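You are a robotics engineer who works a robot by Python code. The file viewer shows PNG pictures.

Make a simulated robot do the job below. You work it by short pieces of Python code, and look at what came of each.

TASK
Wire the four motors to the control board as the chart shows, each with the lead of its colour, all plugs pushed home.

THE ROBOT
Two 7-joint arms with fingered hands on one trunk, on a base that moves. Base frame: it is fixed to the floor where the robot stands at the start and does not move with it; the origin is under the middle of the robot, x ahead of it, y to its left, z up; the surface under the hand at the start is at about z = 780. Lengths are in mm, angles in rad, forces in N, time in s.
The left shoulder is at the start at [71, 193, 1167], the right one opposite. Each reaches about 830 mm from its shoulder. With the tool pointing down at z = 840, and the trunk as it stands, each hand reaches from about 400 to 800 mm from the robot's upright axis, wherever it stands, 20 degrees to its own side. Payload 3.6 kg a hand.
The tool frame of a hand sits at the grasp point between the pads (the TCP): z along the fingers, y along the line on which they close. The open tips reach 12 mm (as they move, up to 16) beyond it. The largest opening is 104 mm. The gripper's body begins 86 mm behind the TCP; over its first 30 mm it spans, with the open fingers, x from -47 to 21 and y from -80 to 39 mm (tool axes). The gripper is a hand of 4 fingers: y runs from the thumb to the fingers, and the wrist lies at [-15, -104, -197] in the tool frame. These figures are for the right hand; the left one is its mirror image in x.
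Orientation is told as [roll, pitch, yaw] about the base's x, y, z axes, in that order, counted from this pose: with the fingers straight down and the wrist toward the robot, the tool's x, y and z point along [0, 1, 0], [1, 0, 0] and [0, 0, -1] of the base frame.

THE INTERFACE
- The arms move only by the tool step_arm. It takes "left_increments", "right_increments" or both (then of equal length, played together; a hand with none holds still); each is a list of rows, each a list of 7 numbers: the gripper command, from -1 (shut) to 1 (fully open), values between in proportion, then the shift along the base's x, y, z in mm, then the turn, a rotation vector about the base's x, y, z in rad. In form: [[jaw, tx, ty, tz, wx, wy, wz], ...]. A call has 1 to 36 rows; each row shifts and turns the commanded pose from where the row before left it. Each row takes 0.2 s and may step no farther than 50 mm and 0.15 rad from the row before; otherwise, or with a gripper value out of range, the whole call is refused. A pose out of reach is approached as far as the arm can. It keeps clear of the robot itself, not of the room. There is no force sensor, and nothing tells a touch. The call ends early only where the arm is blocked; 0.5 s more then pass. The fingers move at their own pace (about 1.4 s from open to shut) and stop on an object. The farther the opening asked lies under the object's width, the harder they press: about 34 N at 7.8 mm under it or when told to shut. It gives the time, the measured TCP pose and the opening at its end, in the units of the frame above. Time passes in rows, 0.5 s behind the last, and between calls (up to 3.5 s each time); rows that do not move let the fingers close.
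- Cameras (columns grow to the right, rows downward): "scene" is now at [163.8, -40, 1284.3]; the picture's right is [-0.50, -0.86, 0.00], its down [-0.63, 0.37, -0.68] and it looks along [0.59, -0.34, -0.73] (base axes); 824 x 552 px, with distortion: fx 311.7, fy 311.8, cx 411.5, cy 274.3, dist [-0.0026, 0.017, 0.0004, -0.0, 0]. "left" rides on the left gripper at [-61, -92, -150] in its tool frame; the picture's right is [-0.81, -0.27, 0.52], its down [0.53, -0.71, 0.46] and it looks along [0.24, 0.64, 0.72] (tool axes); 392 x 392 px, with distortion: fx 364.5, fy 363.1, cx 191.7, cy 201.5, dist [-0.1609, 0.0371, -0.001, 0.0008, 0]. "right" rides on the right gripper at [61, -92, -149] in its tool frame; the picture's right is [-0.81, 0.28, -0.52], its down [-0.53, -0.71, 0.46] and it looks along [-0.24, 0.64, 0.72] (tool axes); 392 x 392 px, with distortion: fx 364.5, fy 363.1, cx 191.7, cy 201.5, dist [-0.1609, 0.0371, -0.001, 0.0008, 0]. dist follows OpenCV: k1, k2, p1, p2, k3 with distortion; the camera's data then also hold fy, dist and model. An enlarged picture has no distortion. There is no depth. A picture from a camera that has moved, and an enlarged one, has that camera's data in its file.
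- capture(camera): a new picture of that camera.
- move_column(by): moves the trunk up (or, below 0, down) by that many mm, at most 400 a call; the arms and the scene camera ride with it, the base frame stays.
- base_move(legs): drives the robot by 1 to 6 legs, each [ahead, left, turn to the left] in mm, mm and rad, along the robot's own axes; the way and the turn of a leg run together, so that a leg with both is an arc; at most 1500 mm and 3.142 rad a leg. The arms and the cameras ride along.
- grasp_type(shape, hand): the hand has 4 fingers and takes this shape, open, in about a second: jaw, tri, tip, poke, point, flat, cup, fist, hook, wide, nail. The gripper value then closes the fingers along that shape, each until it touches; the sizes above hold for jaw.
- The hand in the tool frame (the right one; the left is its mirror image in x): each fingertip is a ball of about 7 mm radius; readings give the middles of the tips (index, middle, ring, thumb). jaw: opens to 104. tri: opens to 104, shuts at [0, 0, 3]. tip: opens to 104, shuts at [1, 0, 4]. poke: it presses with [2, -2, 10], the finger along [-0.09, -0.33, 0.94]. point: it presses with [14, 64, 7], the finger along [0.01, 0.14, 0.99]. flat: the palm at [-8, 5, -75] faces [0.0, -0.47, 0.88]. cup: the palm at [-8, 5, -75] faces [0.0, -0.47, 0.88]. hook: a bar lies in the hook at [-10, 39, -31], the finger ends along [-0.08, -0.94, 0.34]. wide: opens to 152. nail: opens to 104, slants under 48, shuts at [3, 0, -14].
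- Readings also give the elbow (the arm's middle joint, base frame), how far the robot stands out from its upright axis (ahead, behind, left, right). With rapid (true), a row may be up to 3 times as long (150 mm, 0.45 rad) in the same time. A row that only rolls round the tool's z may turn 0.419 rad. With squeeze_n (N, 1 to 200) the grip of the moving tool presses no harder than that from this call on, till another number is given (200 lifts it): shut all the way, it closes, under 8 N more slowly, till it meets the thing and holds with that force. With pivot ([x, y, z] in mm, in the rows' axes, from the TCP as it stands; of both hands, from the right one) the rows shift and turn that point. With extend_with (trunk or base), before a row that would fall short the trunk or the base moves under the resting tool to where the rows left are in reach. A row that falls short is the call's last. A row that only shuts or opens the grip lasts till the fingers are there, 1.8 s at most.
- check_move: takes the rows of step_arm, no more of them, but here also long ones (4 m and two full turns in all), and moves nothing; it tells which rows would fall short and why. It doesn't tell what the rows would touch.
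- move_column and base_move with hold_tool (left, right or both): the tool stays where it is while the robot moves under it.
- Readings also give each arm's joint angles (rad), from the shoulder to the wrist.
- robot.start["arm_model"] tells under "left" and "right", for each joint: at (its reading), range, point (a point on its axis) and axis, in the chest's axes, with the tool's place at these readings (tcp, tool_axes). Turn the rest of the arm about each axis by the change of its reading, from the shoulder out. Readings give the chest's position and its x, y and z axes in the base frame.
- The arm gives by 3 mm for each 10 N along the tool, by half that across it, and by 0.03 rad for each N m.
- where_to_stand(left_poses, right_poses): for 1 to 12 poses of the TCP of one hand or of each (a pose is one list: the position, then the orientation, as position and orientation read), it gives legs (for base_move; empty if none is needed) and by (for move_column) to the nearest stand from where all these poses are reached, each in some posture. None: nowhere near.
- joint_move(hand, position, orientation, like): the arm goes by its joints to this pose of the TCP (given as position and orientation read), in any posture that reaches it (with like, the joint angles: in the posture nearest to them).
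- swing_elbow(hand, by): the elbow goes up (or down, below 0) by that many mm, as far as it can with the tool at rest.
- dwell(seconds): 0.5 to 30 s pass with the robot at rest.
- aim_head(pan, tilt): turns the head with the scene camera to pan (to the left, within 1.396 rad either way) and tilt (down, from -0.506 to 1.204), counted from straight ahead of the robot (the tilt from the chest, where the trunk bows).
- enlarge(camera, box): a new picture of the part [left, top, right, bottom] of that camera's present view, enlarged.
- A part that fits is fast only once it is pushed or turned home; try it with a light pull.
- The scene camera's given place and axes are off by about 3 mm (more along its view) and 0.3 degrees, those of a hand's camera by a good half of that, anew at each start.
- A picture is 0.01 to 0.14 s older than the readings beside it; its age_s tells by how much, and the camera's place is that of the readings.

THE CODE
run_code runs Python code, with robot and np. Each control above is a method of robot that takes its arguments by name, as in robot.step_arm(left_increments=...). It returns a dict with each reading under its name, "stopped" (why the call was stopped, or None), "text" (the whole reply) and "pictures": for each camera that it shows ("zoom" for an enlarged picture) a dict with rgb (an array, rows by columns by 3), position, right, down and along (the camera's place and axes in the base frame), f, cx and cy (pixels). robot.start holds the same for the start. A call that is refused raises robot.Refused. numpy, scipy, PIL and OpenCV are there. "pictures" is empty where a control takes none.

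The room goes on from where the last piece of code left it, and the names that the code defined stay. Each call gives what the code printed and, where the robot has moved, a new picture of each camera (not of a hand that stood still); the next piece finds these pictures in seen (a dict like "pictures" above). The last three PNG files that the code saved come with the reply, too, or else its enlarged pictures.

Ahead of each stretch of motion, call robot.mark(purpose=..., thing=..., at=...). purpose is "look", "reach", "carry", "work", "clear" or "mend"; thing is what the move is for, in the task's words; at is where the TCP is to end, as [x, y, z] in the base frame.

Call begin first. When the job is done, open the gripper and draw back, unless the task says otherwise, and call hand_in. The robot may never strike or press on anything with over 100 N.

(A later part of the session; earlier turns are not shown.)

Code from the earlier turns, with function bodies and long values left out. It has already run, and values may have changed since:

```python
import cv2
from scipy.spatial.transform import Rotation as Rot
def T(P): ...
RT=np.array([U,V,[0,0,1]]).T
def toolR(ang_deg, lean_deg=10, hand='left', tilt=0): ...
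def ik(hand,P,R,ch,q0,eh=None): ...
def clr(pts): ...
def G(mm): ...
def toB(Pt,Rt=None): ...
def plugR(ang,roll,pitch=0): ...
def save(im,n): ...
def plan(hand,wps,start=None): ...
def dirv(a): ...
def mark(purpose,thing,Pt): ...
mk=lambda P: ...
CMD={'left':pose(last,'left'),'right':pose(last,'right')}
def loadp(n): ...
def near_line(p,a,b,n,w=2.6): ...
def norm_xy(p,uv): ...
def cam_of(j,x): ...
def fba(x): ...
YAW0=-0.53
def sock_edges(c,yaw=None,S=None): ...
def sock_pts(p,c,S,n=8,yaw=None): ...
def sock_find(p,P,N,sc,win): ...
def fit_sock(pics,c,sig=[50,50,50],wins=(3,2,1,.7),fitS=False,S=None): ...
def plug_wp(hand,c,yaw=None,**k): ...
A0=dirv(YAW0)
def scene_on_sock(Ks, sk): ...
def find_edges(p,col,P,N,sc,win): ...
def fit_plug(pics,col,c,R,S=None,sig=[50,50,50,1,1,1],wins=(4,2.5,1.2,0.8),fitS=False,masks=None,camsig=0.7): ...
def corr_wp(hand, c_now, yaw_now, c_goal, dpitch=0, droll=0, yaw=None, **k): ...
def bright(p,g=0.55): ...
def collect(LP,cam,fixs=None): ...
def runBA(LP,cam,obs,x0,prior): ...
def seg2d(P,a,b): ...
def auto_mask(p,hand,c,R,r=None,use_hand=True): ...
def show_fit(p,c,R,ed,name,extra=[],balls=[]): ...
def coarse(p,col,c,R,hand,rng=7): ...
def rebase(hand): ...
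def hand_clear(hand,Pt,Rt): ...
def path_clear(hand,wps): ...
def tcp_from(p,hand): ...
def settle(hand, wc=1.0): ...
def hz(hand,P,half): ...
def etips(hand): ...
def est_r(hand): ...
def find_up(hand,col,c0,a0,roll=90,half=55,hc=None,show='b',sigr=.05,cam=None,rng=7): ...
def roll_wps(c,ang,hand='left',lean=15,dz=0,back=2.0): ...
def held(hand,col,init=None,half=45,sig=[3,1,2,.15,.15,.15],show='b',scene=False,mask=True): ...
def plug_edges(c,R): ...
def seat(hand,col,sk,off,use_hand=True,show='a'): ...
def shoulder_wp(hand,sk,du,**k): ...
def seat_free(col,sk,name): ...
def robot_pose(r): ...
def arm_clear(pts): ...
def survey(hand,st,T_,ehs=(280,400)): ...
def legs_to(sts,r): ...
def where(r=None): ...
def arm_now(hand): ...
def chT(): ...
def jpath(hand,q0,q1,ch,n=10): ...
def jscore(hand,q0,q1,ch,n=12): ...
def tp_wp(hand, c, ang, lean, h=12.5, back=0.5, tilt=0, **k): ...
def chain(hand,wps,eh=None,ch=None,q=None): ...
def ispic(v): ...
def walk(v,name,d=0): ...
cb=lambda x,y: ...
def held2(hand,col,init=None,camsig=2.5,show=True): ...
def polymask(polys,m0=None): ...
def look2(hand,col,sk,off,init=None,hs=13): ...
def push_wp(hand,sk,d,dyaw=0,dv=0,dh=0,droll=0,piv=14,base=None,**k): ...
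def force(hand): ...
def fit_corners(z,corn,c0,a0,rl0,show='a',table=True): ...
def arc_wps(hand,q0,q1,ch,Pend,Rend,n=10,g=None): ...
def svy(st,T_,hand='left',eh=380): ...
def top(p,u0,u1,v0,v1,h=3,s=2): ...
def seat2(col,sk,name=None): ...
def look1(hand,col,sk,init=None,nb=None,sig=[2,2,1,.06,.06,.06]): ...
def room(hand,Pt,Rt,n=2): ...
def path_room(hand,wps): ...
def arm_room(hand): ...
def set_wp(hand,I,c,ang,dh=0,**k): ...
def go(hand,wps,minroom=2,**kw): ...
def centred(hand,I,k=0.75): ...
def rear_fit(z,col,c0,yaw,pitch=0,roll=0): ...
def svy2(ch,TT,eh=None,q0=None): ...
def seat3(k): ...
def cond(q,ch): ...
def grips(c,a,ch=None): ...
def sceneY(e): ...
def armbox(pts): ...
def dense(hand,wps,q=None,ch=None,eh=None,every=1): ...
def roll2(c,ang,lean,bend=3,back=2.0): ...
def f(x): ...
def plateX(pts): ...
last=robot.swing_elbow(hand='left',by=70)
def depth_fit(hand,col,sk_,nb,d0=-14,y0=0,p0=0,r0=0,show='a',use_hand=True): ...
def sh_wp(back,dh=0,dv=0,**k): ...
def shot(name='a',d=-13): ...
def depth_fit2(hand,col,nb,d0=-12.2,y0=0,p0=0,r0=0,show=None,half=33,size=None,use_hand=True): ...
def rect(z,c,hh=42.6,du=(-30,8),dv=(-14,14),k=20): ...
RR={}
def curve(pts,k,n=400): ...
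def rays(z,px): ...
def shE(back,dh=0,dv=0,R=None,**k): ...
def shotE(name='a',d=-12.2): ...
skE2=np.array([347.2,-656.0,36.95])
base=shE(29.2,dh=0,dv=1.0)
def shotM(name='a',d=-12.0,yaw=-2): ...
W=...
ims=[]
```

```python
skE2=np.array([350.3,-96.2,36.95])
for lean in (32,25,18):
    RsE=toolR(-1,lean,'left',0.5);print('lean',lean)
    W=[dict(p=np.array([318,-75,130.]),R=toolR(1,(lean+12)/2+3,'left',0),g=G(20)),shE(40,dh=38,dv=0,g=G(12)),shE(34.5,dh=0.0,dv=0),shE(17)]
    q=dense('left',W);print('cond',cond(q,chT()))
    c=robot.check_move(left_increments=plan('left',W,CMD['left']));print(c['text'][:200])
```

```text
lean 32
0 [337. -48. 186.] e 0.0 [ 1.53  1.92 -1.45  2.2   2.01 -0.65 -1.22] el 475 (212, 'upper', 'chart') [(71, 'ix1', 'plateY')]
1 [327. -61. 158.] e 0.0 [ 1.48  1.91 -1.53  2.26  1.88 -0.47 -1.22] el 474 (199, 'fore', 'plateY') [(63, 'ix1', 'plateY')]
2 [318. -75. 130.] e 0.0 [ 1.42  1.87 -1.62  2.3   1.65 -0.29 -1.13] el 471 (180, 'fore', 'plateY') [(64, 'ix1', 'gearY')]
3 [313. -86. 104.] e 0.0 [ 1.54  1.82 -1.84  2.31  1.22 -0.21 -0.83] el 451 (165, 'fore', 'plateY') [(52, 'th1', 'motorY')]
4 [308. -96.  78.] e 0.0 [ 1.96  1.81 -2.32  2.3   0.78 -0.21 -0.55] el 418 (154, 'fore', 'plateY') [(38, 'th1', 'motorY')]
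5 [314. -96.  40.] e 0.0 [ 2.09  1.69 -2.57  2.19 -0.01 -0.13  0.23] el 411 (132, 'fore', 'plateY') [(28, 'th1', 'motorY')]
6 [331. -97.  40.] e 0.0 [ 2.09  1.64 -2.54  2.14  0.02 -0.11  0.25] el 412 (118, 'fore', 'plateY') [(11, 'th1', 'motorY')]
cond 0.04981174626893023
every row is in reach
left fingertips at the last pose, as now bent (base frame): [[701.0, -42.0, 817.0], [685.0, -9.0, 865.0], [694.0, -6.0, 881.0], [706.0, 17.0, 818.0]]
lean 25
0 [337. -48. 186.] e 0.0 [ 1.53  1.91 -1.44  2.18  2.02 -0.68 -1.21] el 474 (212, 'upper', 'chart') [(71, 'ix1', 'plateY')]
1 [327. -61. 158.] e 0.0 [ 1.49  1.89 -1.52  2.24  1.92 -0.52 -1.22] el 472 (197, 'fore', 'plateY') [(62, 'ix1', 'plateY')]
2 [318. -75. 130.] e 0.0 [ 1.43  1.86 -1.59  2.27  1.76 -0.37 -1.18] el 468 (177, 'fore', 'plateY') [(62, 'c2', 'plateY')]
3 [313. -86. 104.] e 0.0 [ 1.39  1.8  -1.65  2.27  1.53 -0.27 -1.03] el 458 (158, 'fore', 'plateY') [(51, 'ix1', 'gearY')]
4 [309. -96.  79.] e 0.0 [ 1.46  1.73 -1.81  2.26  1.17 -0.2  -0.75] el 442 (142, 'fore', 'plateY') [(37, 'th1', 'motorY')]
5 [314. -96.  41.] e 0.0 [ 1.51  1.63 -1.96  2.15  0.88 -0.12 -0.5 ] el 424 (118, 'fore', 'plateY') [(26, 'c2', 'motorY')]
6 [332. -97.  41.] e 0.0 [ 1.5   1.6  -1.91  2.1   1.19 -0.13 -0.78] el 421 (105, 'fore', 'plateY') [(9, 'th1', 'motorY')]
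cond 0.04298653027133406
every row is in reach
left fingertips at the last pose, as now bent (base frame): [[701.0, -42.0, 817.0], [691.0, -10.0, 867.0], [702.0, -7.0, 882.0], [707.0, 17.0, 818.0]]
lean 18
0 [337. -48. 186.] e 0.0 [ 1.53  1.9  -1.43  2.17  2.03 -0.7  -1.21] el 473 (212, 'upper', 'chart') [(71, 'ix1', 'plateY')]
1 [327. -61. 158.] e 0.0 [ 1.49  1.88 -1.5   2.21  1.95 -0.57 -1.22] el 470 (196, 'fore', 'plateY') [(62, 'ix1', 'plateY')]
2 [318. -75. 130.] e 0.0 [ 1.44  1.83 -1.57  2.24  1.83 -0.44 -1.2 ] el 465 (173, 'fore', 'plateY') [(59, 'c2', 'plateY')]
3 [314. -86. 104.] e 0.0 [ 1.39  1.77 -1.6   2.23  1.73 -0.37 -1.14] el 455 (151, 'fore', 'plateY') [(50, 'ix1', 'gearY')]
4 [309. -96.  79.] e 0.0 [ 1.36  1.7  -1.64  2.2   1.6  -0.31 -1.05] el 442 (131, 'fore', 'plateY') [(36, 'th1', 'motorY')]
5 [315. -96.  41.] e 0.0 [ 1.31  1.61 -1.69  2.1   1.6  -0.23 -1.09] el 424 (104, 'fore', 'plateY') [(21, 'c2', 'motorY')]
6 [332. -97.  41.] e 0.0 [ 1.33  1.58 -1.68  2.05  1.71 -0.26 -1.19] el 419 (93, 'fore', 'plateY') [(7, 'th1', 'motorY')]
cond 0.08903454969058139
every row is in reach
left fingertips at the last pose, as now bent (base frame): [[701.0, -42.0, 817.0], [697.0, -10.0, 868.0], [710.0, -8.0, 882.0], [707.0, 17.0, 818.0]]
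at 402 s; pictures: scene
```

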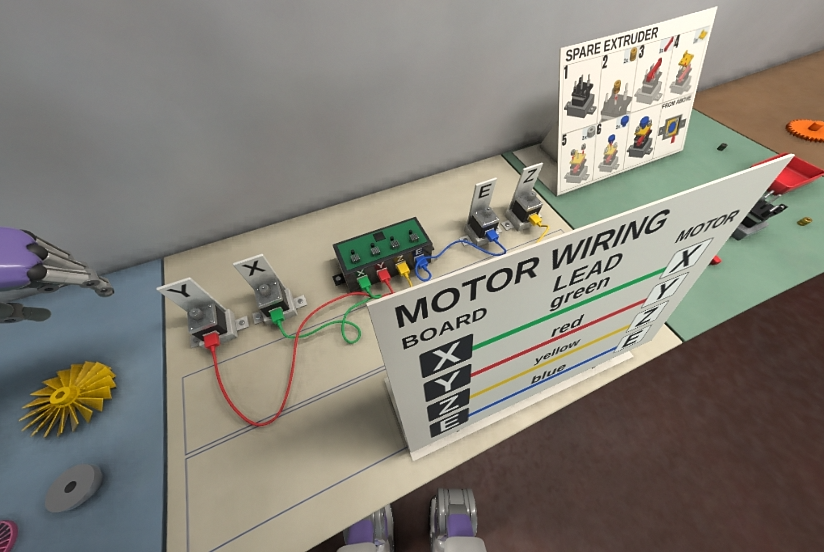

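```python
import io,contextlib
for lean in (20,28,40,48):
  for tilt in (-16,-8,8,16):
    RsE=toolR(-1,lean,'left',tilt)
    W=[dict(p=np.array([318,-75,130.]),R=toolR(1,(lean+12)/2+3,'left',tilt*.6),g=G(20)),shE(40,dh=38,dv=0,g=G(12)),shE(34.5,dh=0.0,dv=0),shE(24)]
    q=np.array(last['left_joint angles']);ch=chT();P,R=CMD['left'];cs=[];dq=0
    for w in plan('left',W,CMD['left']):
        P=P+np.array(w[1:4]);R=Rot.from_rotvec(w[4:]).as_matrix()@R
        q1,e,pts=ik('left',T(P),RT.T@R,ch,q,None);dq=max(dq,np.abs(q1-q).max());q=q1;cs.append(cond(q,ch))
    print(lean,tilt,'e %.1f'%e,q,'cond min %.2f end %.2f dq %.2f'%(min(cs),cs[-1],dq),room('left',T(P),RT.T@R,2),armbox(pts))
```

```text
20 -16 e 17.8 [ 2.17  1.68 -2.57  1.96  2.86 -0.35 -2.37] cond min 0.11 end 0.11 dq 0.30 [(15, 'th1', 'motorY'), (16, 'c2', 'gearY')] (118, 'fore', 'plateY')
20 -8 e 0.0 [ 1.79  1.62 -2.22  2.    2.73 -0.22 -2.24] cond min 0.08 end 0.08 dq 0.42 [(15, 'th1', 'motorY'), (16, 'c2', 'gearY')] (108, 'fore', 'plateY')
20 8 e 0.0 [ 1.34  1.57 -1.67  2.15  1.07 -0.37 -0.59] cond min 0.12 end 0.13 dq 0.24 [(14, 'c2', 'motorY'), (15, 'th1', 'motorY')] (97, 'fore', 'plateY')
20 16 e 0.0 [ 1.33  1.51 -1.61  2.19  0.89 -0.59 -0.42] cond min 0.19 end 0.20 dq 0.30 [(14, 'c2', 'motorY'), (15, 'th1', 'motorY')] (96, 'fore', 'plateY')
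28 -16 e 30.5 [ 2.17  1.75 -2.57  2.03  2.86 -0.25 -2.5 ] cond min 0.13 end 0.13 dq 0.34 [(17, 'th1', 'motorY'), (21, 'ix1', 'motorY')] (132, 'fore', 'plateY')
28 -8 e 6.9 [ 2.13  1.69 -2.57  2.07  2.86 -0.11 -2.52] cond min 0.08 end 0.08 dq 0.63 [(17, 'th1', 'motorY'), (21, 'ix1', 'motorY')] (122, 'fore', 'plateY')
28 8 e 0.0 [ 1.5   1.59 -1.91  2.2   0.51 -0.31 -0.17] cond min 0.11 end 0.11 dq 0.40 [(17, 'th1', 'motorY'), (19, 'c2', 'motorY')] (112, 'fore', 'plateY')
28 16 e 0.0 [ 1.37  1.54 -1.74  2.25  0.52 -0.54 -0.19] cond min 0.17 end 0.18 dq 0.38 [(17, 'th1', 'motorY'), (19, 'c2', 'motorY')] (111, 'fore', 'plateY')
40 -16 e 57.5 [ 2.18  1.87 -2.57  2.12  2.86 -0.17 -2.67] cond min 0.15 end 0.18 dq 0.67 [(20, 'th1', 'motorY'), (23, 'th1', 'baseY')] (152, 'fore', 'plateY')
40 -8 e 0.0 [ 1.67  1.62 -2.32  2.1   1.49  0.37 -1.31] cond min 0.07 end 0.12 dq 0.50 [(20, 'th1', 'motorY'), (24, 'ix1', 'motorY')] (143, 'fore', 'motorY')
40 8 e 0.0 [ 2.01  1.6  -2.55  2.24 -0.39 -0.37  0.49] cond min 0.11 end 0.11 dq 0.72 [(19, 'th1', 'motorY'), (24, 'ix1', 'motorY')] (135, 'fore', 'plateY')
40 16 e 0.0 [ 1.56  1.54 -2.08  2.3  -0.11 -0.55  0.21] cond min 0.15 end 0.18 dq 0.51 [(19, 'th1', 'motorY'), (24, 'ix1', 'motorY')] (133, 'fore', 'plateY')
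48 -16 e 78.7 [ 2.19  1.95 -2.57  2.15  2.86 -0.15 -2.78] cond min 0.14 end 0.21 dq 0.76 [(22, 'th1', 'motorY'), (23, 'th1', 'baseY')] (165, 'fore', 'plateY')
48 -8 e 0.0 [ 1.39  1.57 -2.14  2.09  1.58  0.59 -1.51] cond min 0.03 end 0.19 dq 0.38 [(21, 'th1', 'motorY'), (25, 'th1', 'baseY')] (148, 'fore', 'motorY')
48 8 e 0.0 [ 1.88  1.56 -2.55  2.24 -0.82 -0.52  0.79] cond min 0.12 end 0.17 dq 0.83 [(21, 'th1', 'motorY'), (26, 'ix1', 'motorY')] (148, 'fore', 'motorY')
48 16 e 0.0 [ 1.78  1.51 -2.43  2.29 -0.51 -0.63  0.45] cond min 0.14 end 0.20 dq 0.46 [(21, 'th1', 'motorY'), (26, 'ix1', 'motorY')] (148, 'fore', 'motorY')
at 402 s; pictures: none, as the robot has not moved
```

```python
RsE=toolR(-1,27,'left',15)
mark('work','red plug in motor Y',shE(29)['p'])
W=[dict(p=np.array([320,-72,135.]),R=toolR(2,21,'left',9),g=G(22),n=4),shE(40,dh=42,dv=3,g=G(12),n=3)]
go('left',W);settle('left',1);arm_room('left')
xE0=depth_fit2('left','red',np.array([350.3,-96.2,37.2]),show='a',half=42)
print(last['left_fingertips'])
```

```text
rows 7 least room [(42, 'ix1', 'motorY', 6), (49, 'ix1', 'motorY', 5), (54, 'ix1', 'gearY', 4)]
t=404.1 left TCP [308.94, -94.84, 81.2] ang -8.3 lean 26.0 tilt -15.0 w 11.5 el [128.4  182.97 436.7 ] q [1.306, 1.656, -1.583, 2.382, 0.682, -0.579, -0.291] stop None
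   meas-cmd [0.3, -0.54, -1.02] [0.01, 0.01, 0.2]
   est [308.99, -94.71, 81.88] est-cmd [0.35, -0.41, -0.34] cam-read [0.5, -0.2, 1.0]
arm room [(154, 'fore', 'plateY'), (180, 'fore', 'gearY')] hand [(41, 'ix1', 'motorY')]
sock [351.08 -97.08  37.2 ] S [21.  14.4] n 8 rms 0.127 sd [0.14 0.07 0.  ]
    red depth -13.39±1.01 yaw -1.4 pitch -1.1 roll 0.7 size +0.35 play [-0.  0.] 15
[[-1.0, 13.3, 4.0], [7.8, -4.4, -47.8], [25.2, -7.5, -54.9], [0.1, -13.4, 2.9]]
at 404 s; pictures: scene, left, a.png
```

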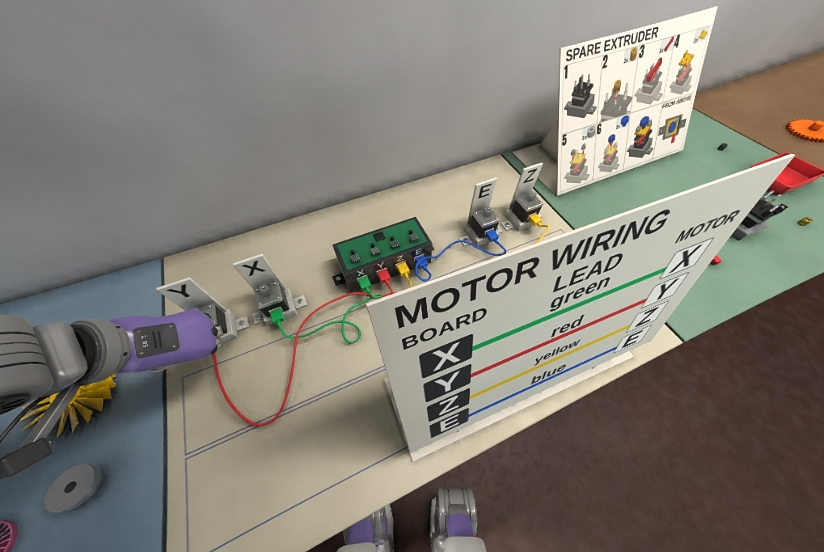

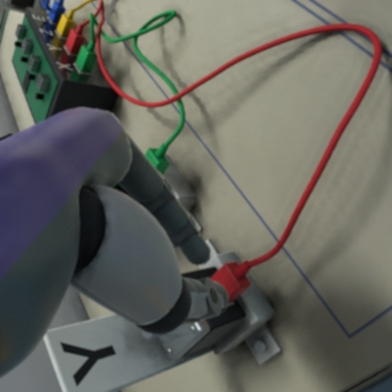

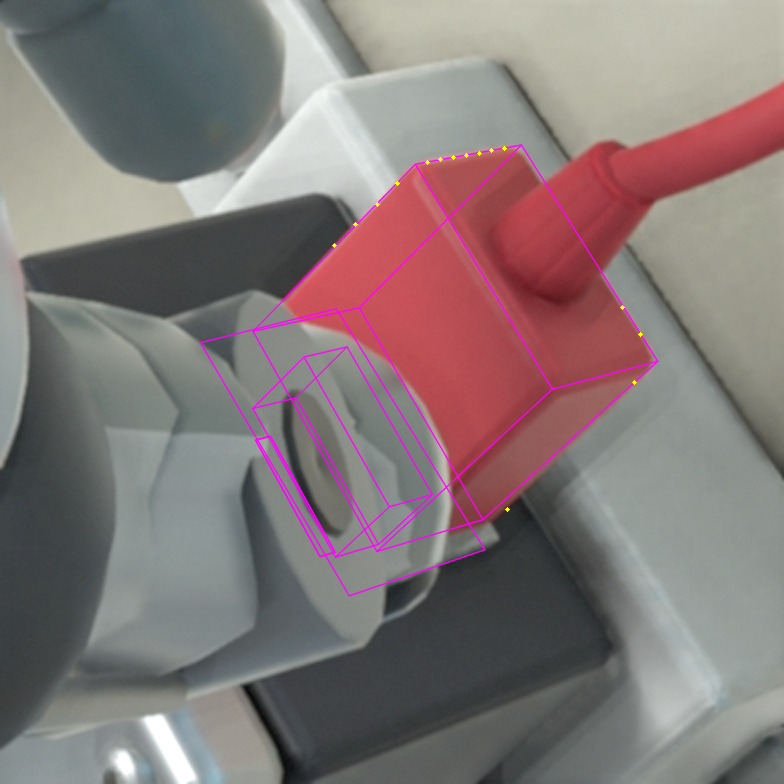

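```python
skE2=np.array([349.8,-96.8,36.95])
base=shE(29.2,dh=-0.2,dv=0.3)
W=[shE(36.5,dh=15,dv=3.5,n=2),shE(34,dh=-0.3,dv=0.4,n=3),shE(32,dh=-0.3,dv=0.4,g=G(6.8),n=2),shE(29.2,dh=-0.3,dv=0.4,n=2),
   push_wp('left',skE2,7.0,dh=-0.4,dv=0.0,base=base,n=3)]
go('left',W,minroom=-10,squeeze_n=33)
settle('left',0);force('left');print(last['left_fingertips'])
shotM(d=-12,yaw=0)
```

```text
rows 12 least room [(15, 'th1', 'motorY', 11), (17, 'th1', 'motorY', 10), (20, 'th1', 'motorY', 9)]
t=407.0 left TCP [320.43, -99.11, 42.2] ang -8.2 lean 25.5 tilt -15.1 w 5.4 el [151.05 176.01 408.4 ] q [1.258, 1.543, -1.618, 2.253, 0.576, -0.529, -0.22] stop None
   meas-cmd [-5.51, -1.34, 2.58] [0.13, 0.45, 0.32]
   est [320.61, -98.89, 41.61] est-cmd [-5.33, -1.13, 1.99] cam-read [0.4, 0.4, -1.2]
F about [-29.  -4.   1.]
[[-0.9, 9.9, 3.8], [7.9, -3.3, -48.0], [25.2, -7.5, -54.9], [-3.2, -11.7, 2.6]]
tips [array([ 321.4, -107.5,   35.4]), array([319.1, -86.6,  41. ])]
at 407 s; pictures: scene, left, a.png, b.png
```

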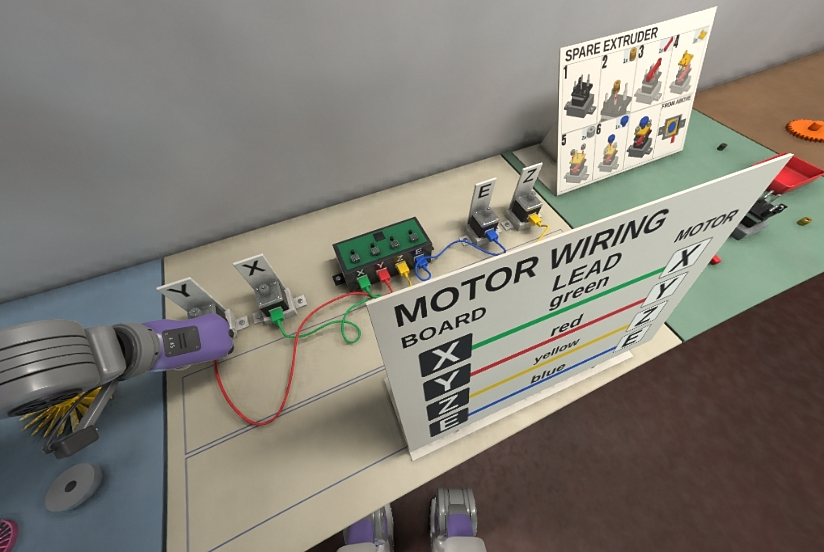

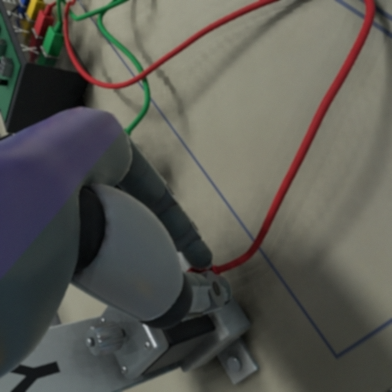

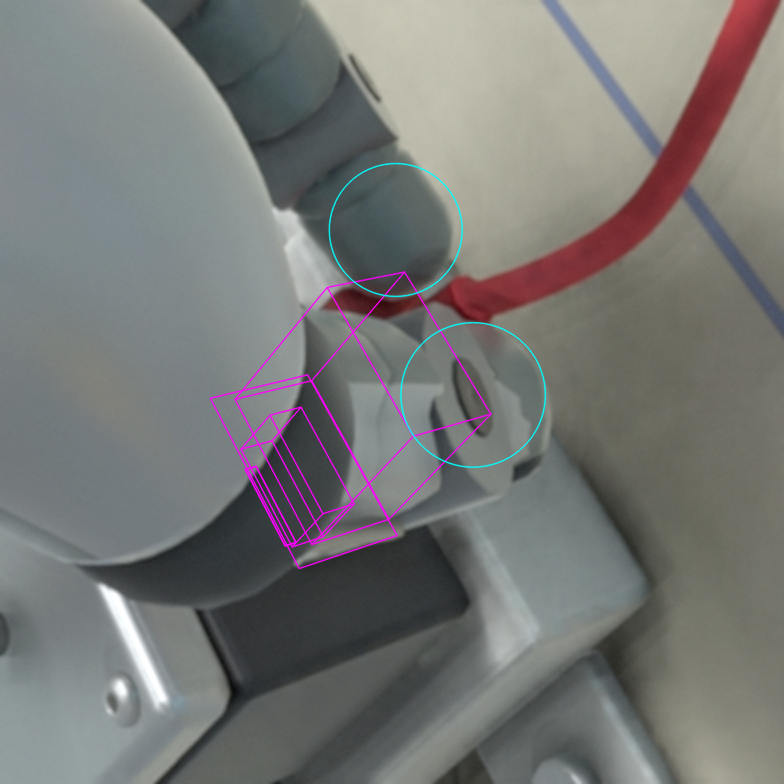

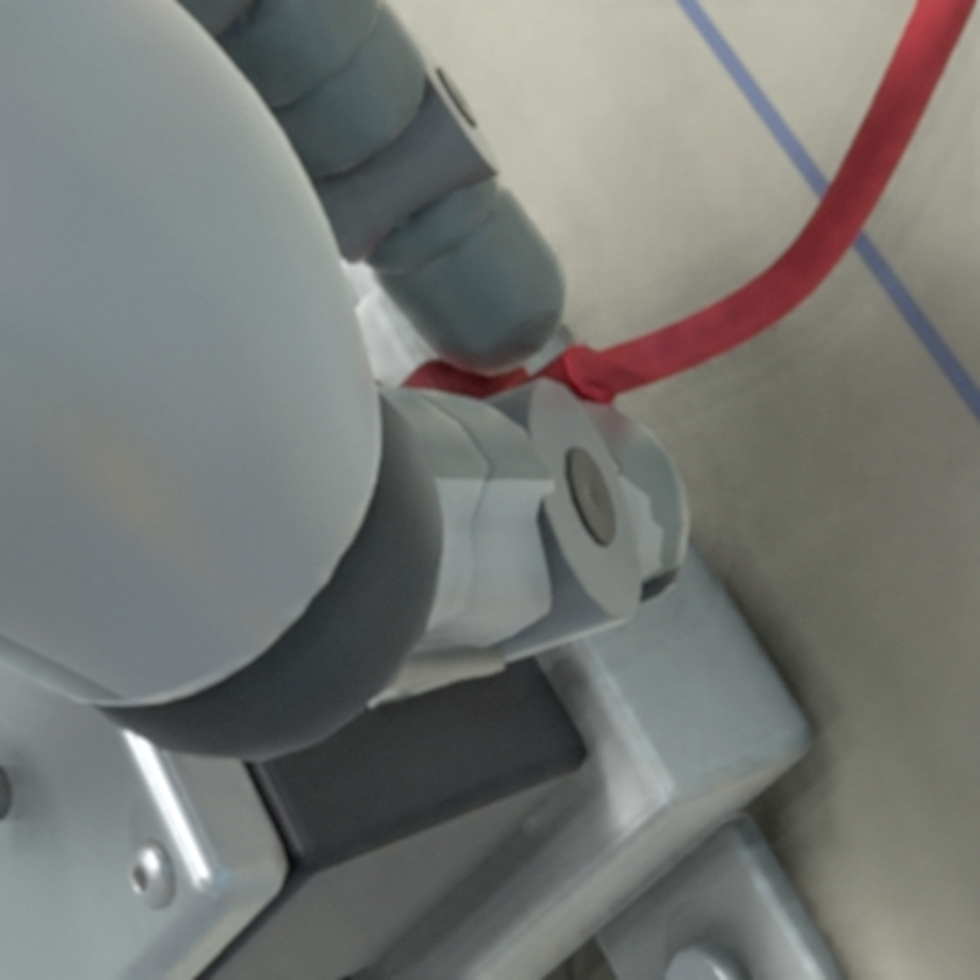

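```python
W=[push_wp('left',skE2,10.5,dyaw=5,dh=-1.2,dv=0.0,base=base,n=3),
   push_wp('left',skE2,11.5,dyaw=3,dh=-3.0,dv=0.8,base=base,n=2),
   push_wp('left',skE2,11.5,dyaw=4,dh=-1.8,dv=0.8,base=base,n=2)]
go('left',W,minroom=-10)
settle('left',0);force('left');print(last['left_fingertips'])
shotM(d=-11.6,yaw=0)
```

```text
rows 7 least room [(12, 'c2', 'motorY', 3), (12, 'c2', 'motorY', 4), (12, 'c2', 'motorY', 5)]
t=408.9 left TCP [323.0, -98.69, 39.9] ang -4.2 lean 25.6 tilt -15.0 w 8.9 el [155.5  171.86 407.1 ] q [1.248, 1.525, -1.606, 2.258, 0.508, -0.572, -0.096] stop None
   meas-cmd [-7.55, -0.52, 1.68] [-0.01, 0.4, 0.26]
   est [322.55, -99.1, 40.43] est-cmd [-8.0, -0.93, 2.22] cam-read [-0.9, -0.8, 1.1]
F about [-45.  -1.  -2.]
[[-0.3, 12.0, 3.0], [7.9, -3.3, -48.0], [25.2, -7.5, -54.9], [-1.9, -11.9, 3.8]]
tips [array([ 324.2, -109.9,   34.6]), array([321.9, -86.5,  39.4])]
at 409 s; pictures: scene, left, a.png, b.png
```

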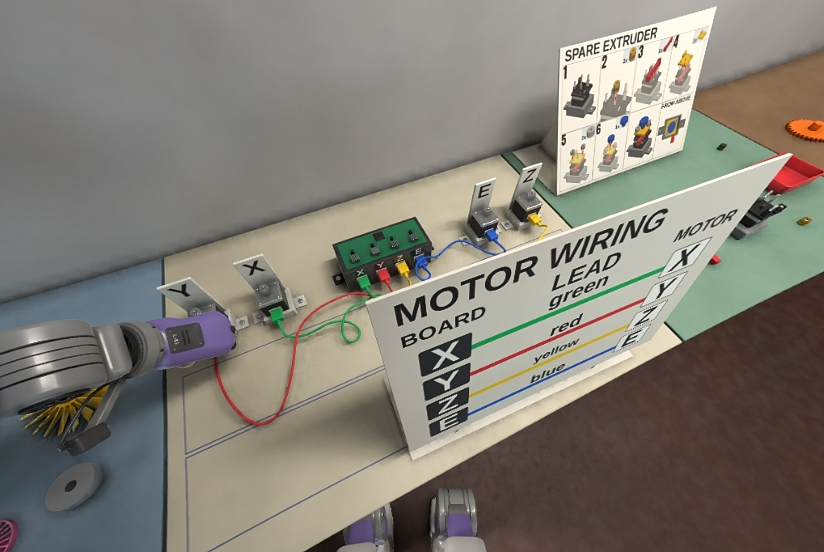

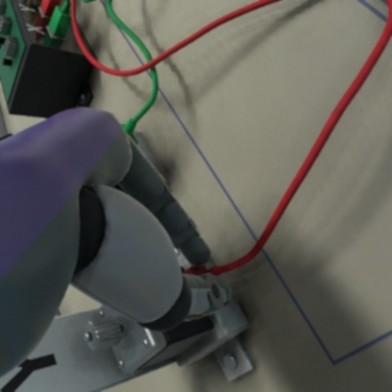

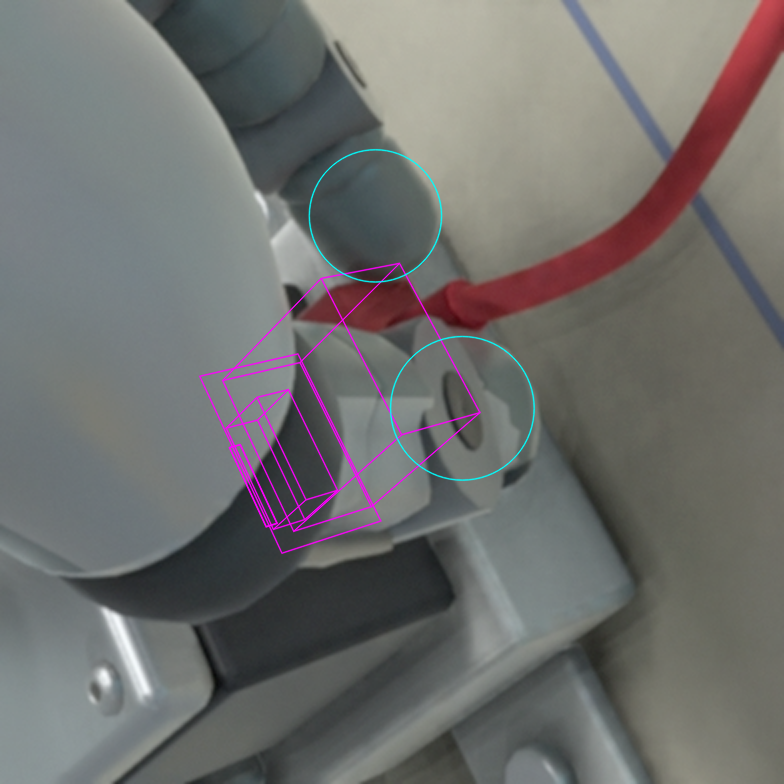

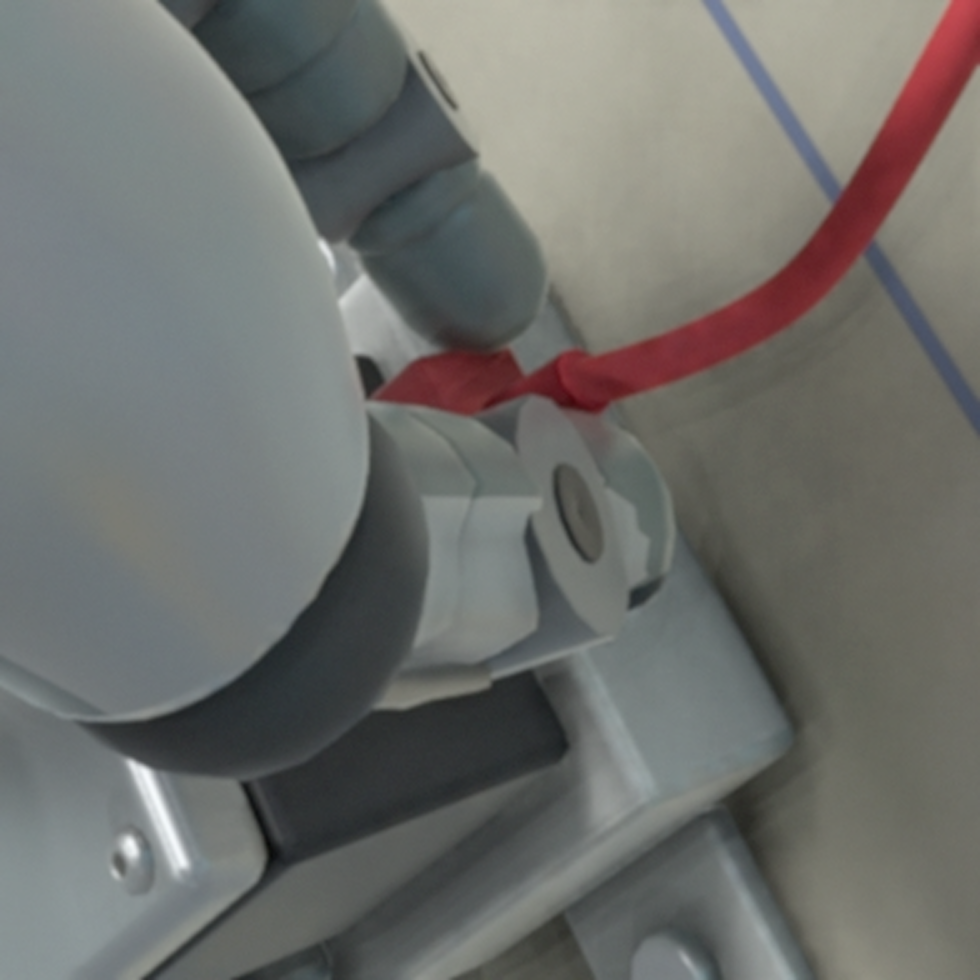

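```python
mark('mend','red plug in motor Y',shE(29)['p'])
W=[push_wp('left',skE2,-0.8,dyaw=1,dh=0,dv=0.2,base=base,n=3),
   push_wp('left',skE2,-0.8,dyaw=1,dh=0,dv=0.2,base=base,g=G(1.5),n=1),
   push_wp('left',skE2,-0.3,dyaw=1,dh=0,dv=0.0,base=base,n=1),
   push_wp('left',skE2,7.5,dyaw=2,dh=-1.4,dv=-0.3,base=base,n=4)]
go('left',W,minroom=-10,squeeze_n=33)
settle('left',0);force('left');print(last['left_fingertips'])
shotM(d=-11.6,yaw=0)
```

```text
rows 9 least room [(15, 'c2', 'motorY', 0), (15, 'th1', 'motorY', 8), (17, 'th1', 'motorY', 7)]
t=411.2 left TCP [319.15, -97.0, 39.5] ang -6.4 lean 25.6 tilt -15.1 w 2.3 el [150.09 174.22 407.4 ] q [1.237, 1.541, -1.607, 2.257, 0.531, -0.539, -0.155] stop None
   meas-cmd [-7.33, 1.65, 0.88] [0.06, 0.4, 0.08]
   est [319.22, -96.79, 40.03] est-cmd [-7.27, 1.87, 1.41] cam-read [0.1, 0.4, 1.1]
F about [-42.  16.  -2.]
[[-2.7, 7.7, 3.3], [7.8, -3.2, -56.6], [25.2, -5.0, -64.3], [0.4, -7.3, 2.6]]
tips [array([ 318.4, -103.2,   34. ]), array([320.6, -89.2,  39.8])]
at 411 s; pictures: scene, left, a.png, b.png
```

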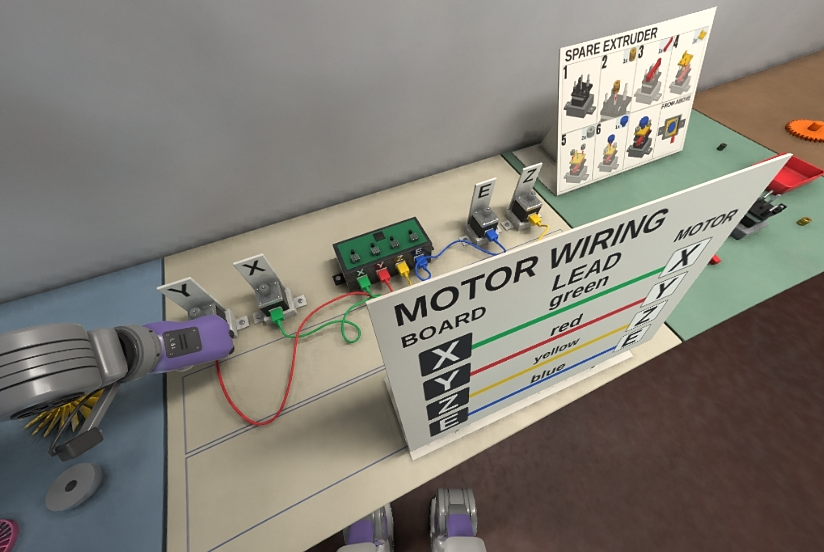

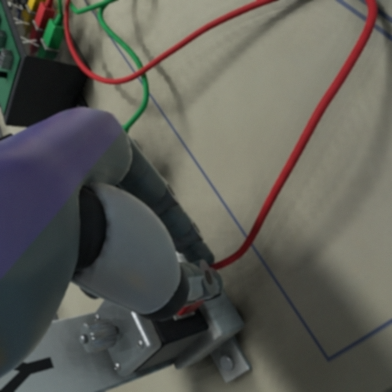

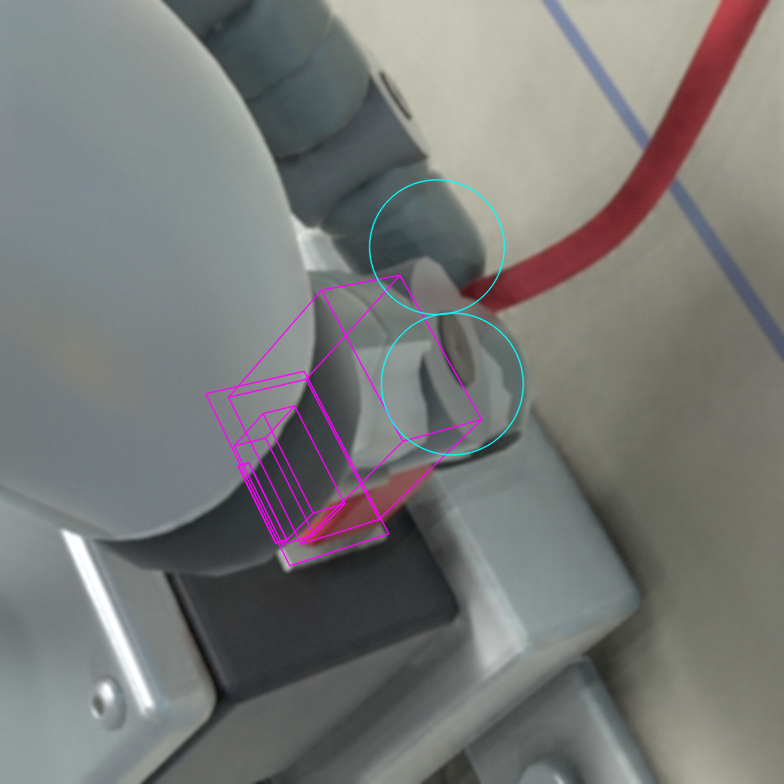

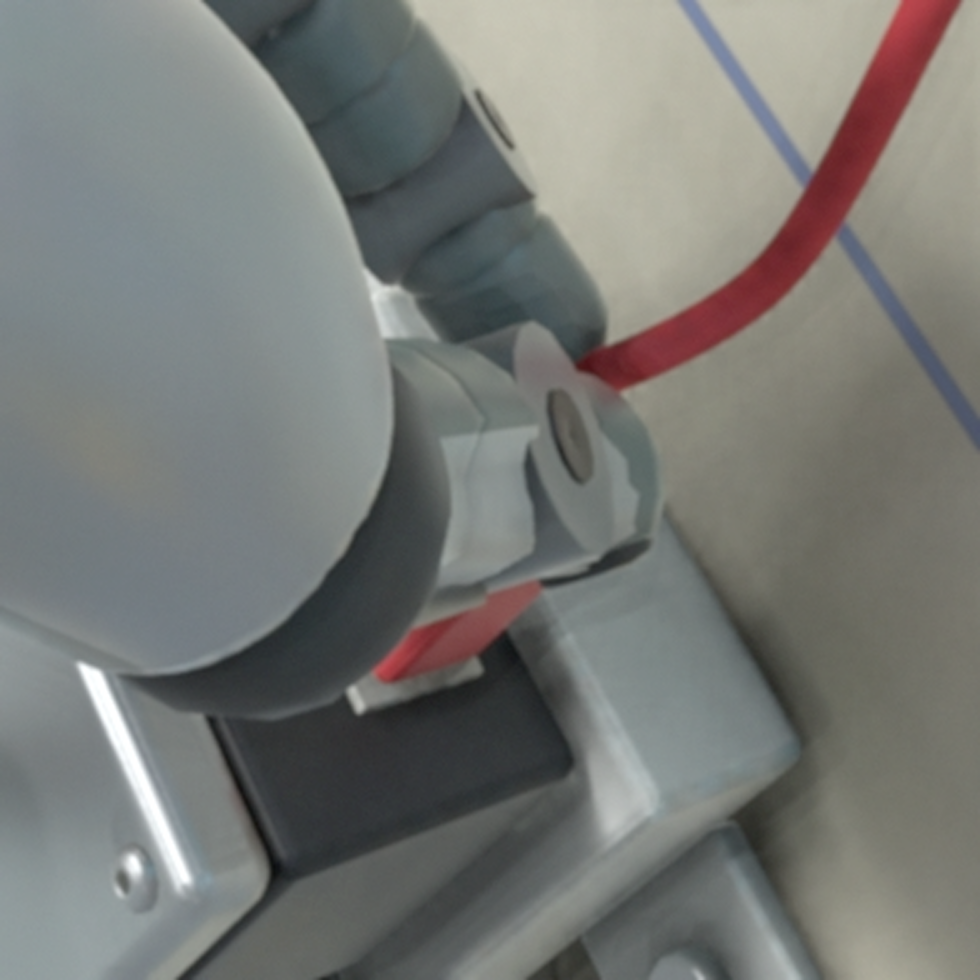

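```python
mark('work','red plug in motor Y',shE(29)['p'])
W=[push_wp('left',skE2,8.7,dyaw=2,dh=-0.4,dv=0.9,base=base,n=2),
   push_wp('left',skE2,8.7,dyaw=2,dh=-2.3,dv=-0.2,base=base,n=2),
   push_wp('left',skE2,8.7,dyaw=2,dh=-1.4,dv=0.5,base=base,n=2)]
go('left',W,minroom=-10)
settle('left',0);force('left');print(last['left_fingertips'])
z=hz('left',toB(skE2-A0*8+np.array([0,7,0])),33)
s=T(fit_sock([z],toB(skE2+[0,0,.25]),sig=[1,1,.5],wins=(1.2,.7,.5)))-np.array([0,0,.25])
show_fit(z,toB(s+A0*-11.55),RT@plugR(YAW0,0,0),np.zeros((0,2)),'a',extra=sock_edges(toB(s+[0,0,.25])))
save(cv2.resize(bright(z,.7),None,fx=2.5,fy=2.5,interpolation=cv2.INTER_CUBIC),'b')
```

```text
rows 6 least room [(14, 'th1', 'motorY', 1), (14, 'th1', 'motorY', 2), (14, 'th1', 'motorY', 3)]
t=412.7 left TCP [319.25, -97.0, 39.7] ang -6.3 lean 25.5 tilt -15.0 w 2.3 el [152.94 170.14 407.8 ] q [1.237, 1.539, -1.606, 2.257, 0.534, -0.545, -0.155] stop None
   meas-cmd [-8.43, 0.87, 1.08] [0.0, 0.51, 0.17]
   est [318.94, -97.02, 39.9] est-cmd [-8.74, 0.85, 1.28] cam-read [-0.6, -0.0, 0.4]
F about [-51.  10.  -5.]
[[-2.7, 7.7, 3.3], [8.4, -3.3, -58.1], [25.6, -5.0, -66.3], [-0.1, -6.1, 3.2]]
sock [349.83 -96.67  37.2 ] S [21.  14.4] n 8 rms 0.061 sd [0.95 0.3  0.5 ]
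at 413 s; pictures: scene, a.png, b.png
```

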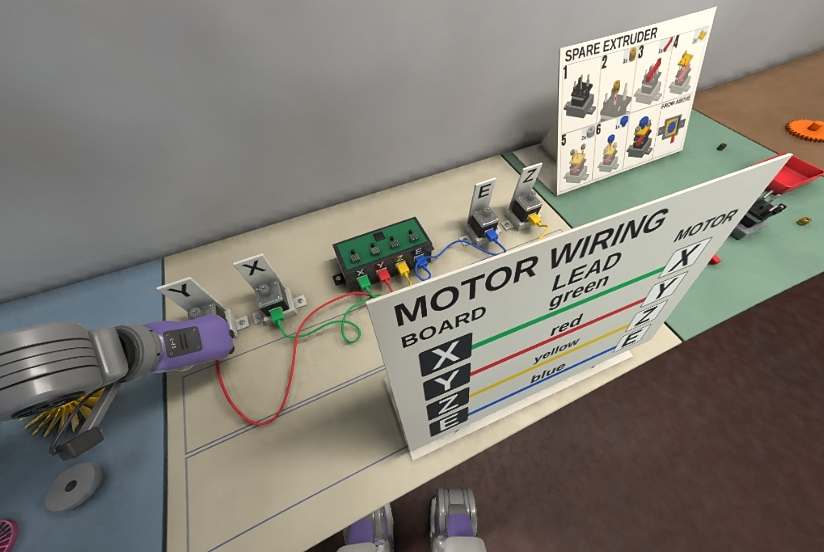

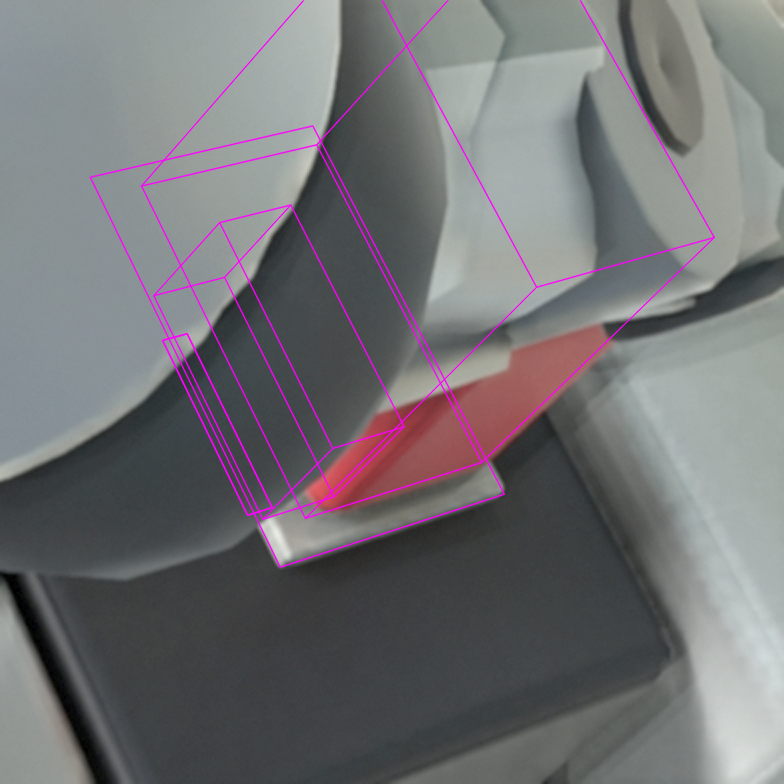

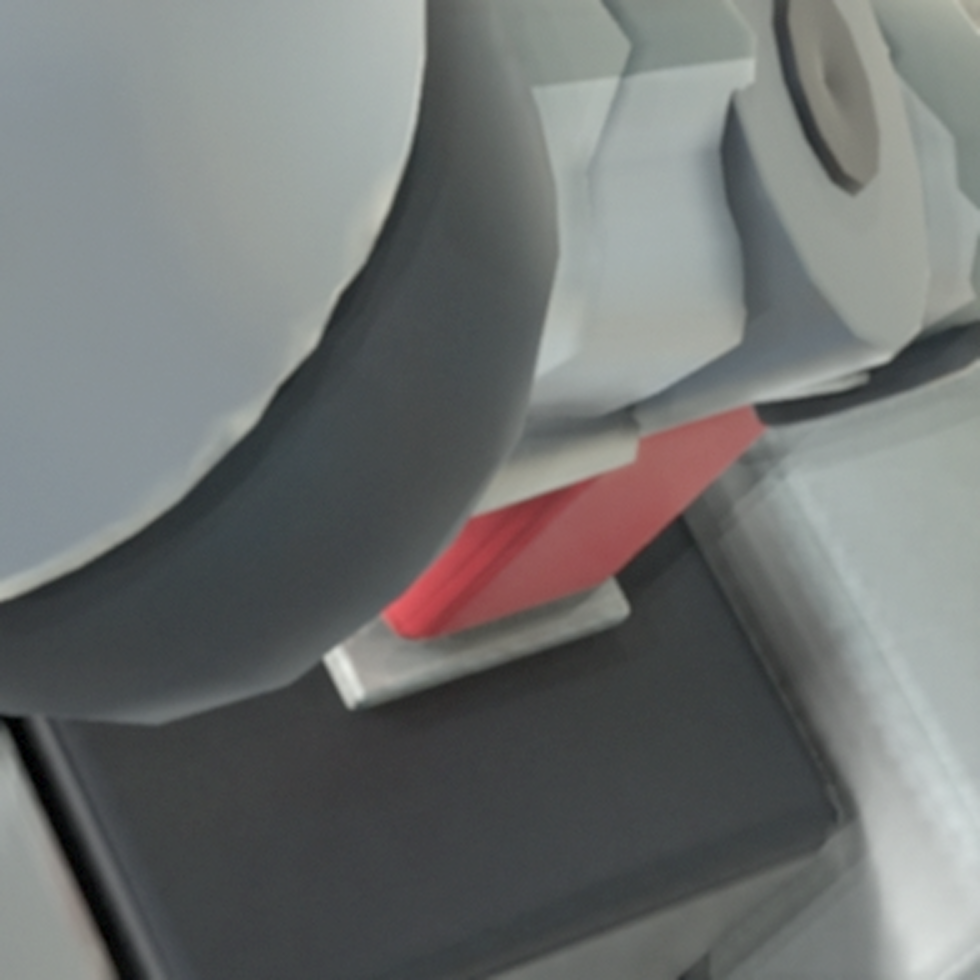

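```python
W=[push_wp('left',skE2,8.2,dyaw=2,dh=1.2,dv=0.3,base=base,n=3)]
go('left',W,minroom=-10)
settle('left',0);force('left');print(last['left_fingertips'])
def gapshot():
    z=hz('left',toB(skE2-A0*8+np.array([0,7,0])),33)
    s=T(fit_sock([z],toB(skE2+[0,0,.25]),sig=[1,1,.5],wins=(1.2,.7,.5)))-np.array([0,0,.25])
    show_fit(z,toB(s+A0*-11.55),RT@plugR(YAW0,0,0),np.zeros((0,2)),'a',extra=sock_edges(toB(s+[0,0,.25])))
    save(cv2.resize(bright(z,.7),None,fx=2.5,fy=2.5,interpolation=cv2.INTER_CUBIC),'b')
gapshot()
```

```text
rows 3 least room [(14, 'th1', 'motorY', 0), (14, 'th1', 'motorY', 1), (15, 'th1', 'motorY', 2)]
t=413.5 left TCP [319.68, -96.16, 40.0] ang -6.3 lean 25.4 tilt -15.1 w 2.3 el [151.25 173.61 412.2 ] q [1.239, 1.541, -1.602, 2.26, 0.546, -0.55, -0.164] stop None
   meas-cmd [-7.5, 1.9, -1.22] [0.12, 0.62, 0.2]
   est [319.72, -96.19, 40.5] est-cmd [-7.47, 1.87, -0.72] cam-read [0.1, -0.1, 1.0]
F about [-46.  14. -11.]
[[-2.7, 7.7, 3.3], [8.4, -3.3, -58.1], [25.6, -5.0, -66.3], [-0.1, -6.1, 3.2]]
sock [349.8 -96.8  37.2] S [21.  14.4] n 0 rms nan sd [1.  1.  0.5]
at 414 s; pictures: scene, a.png, b.png
```

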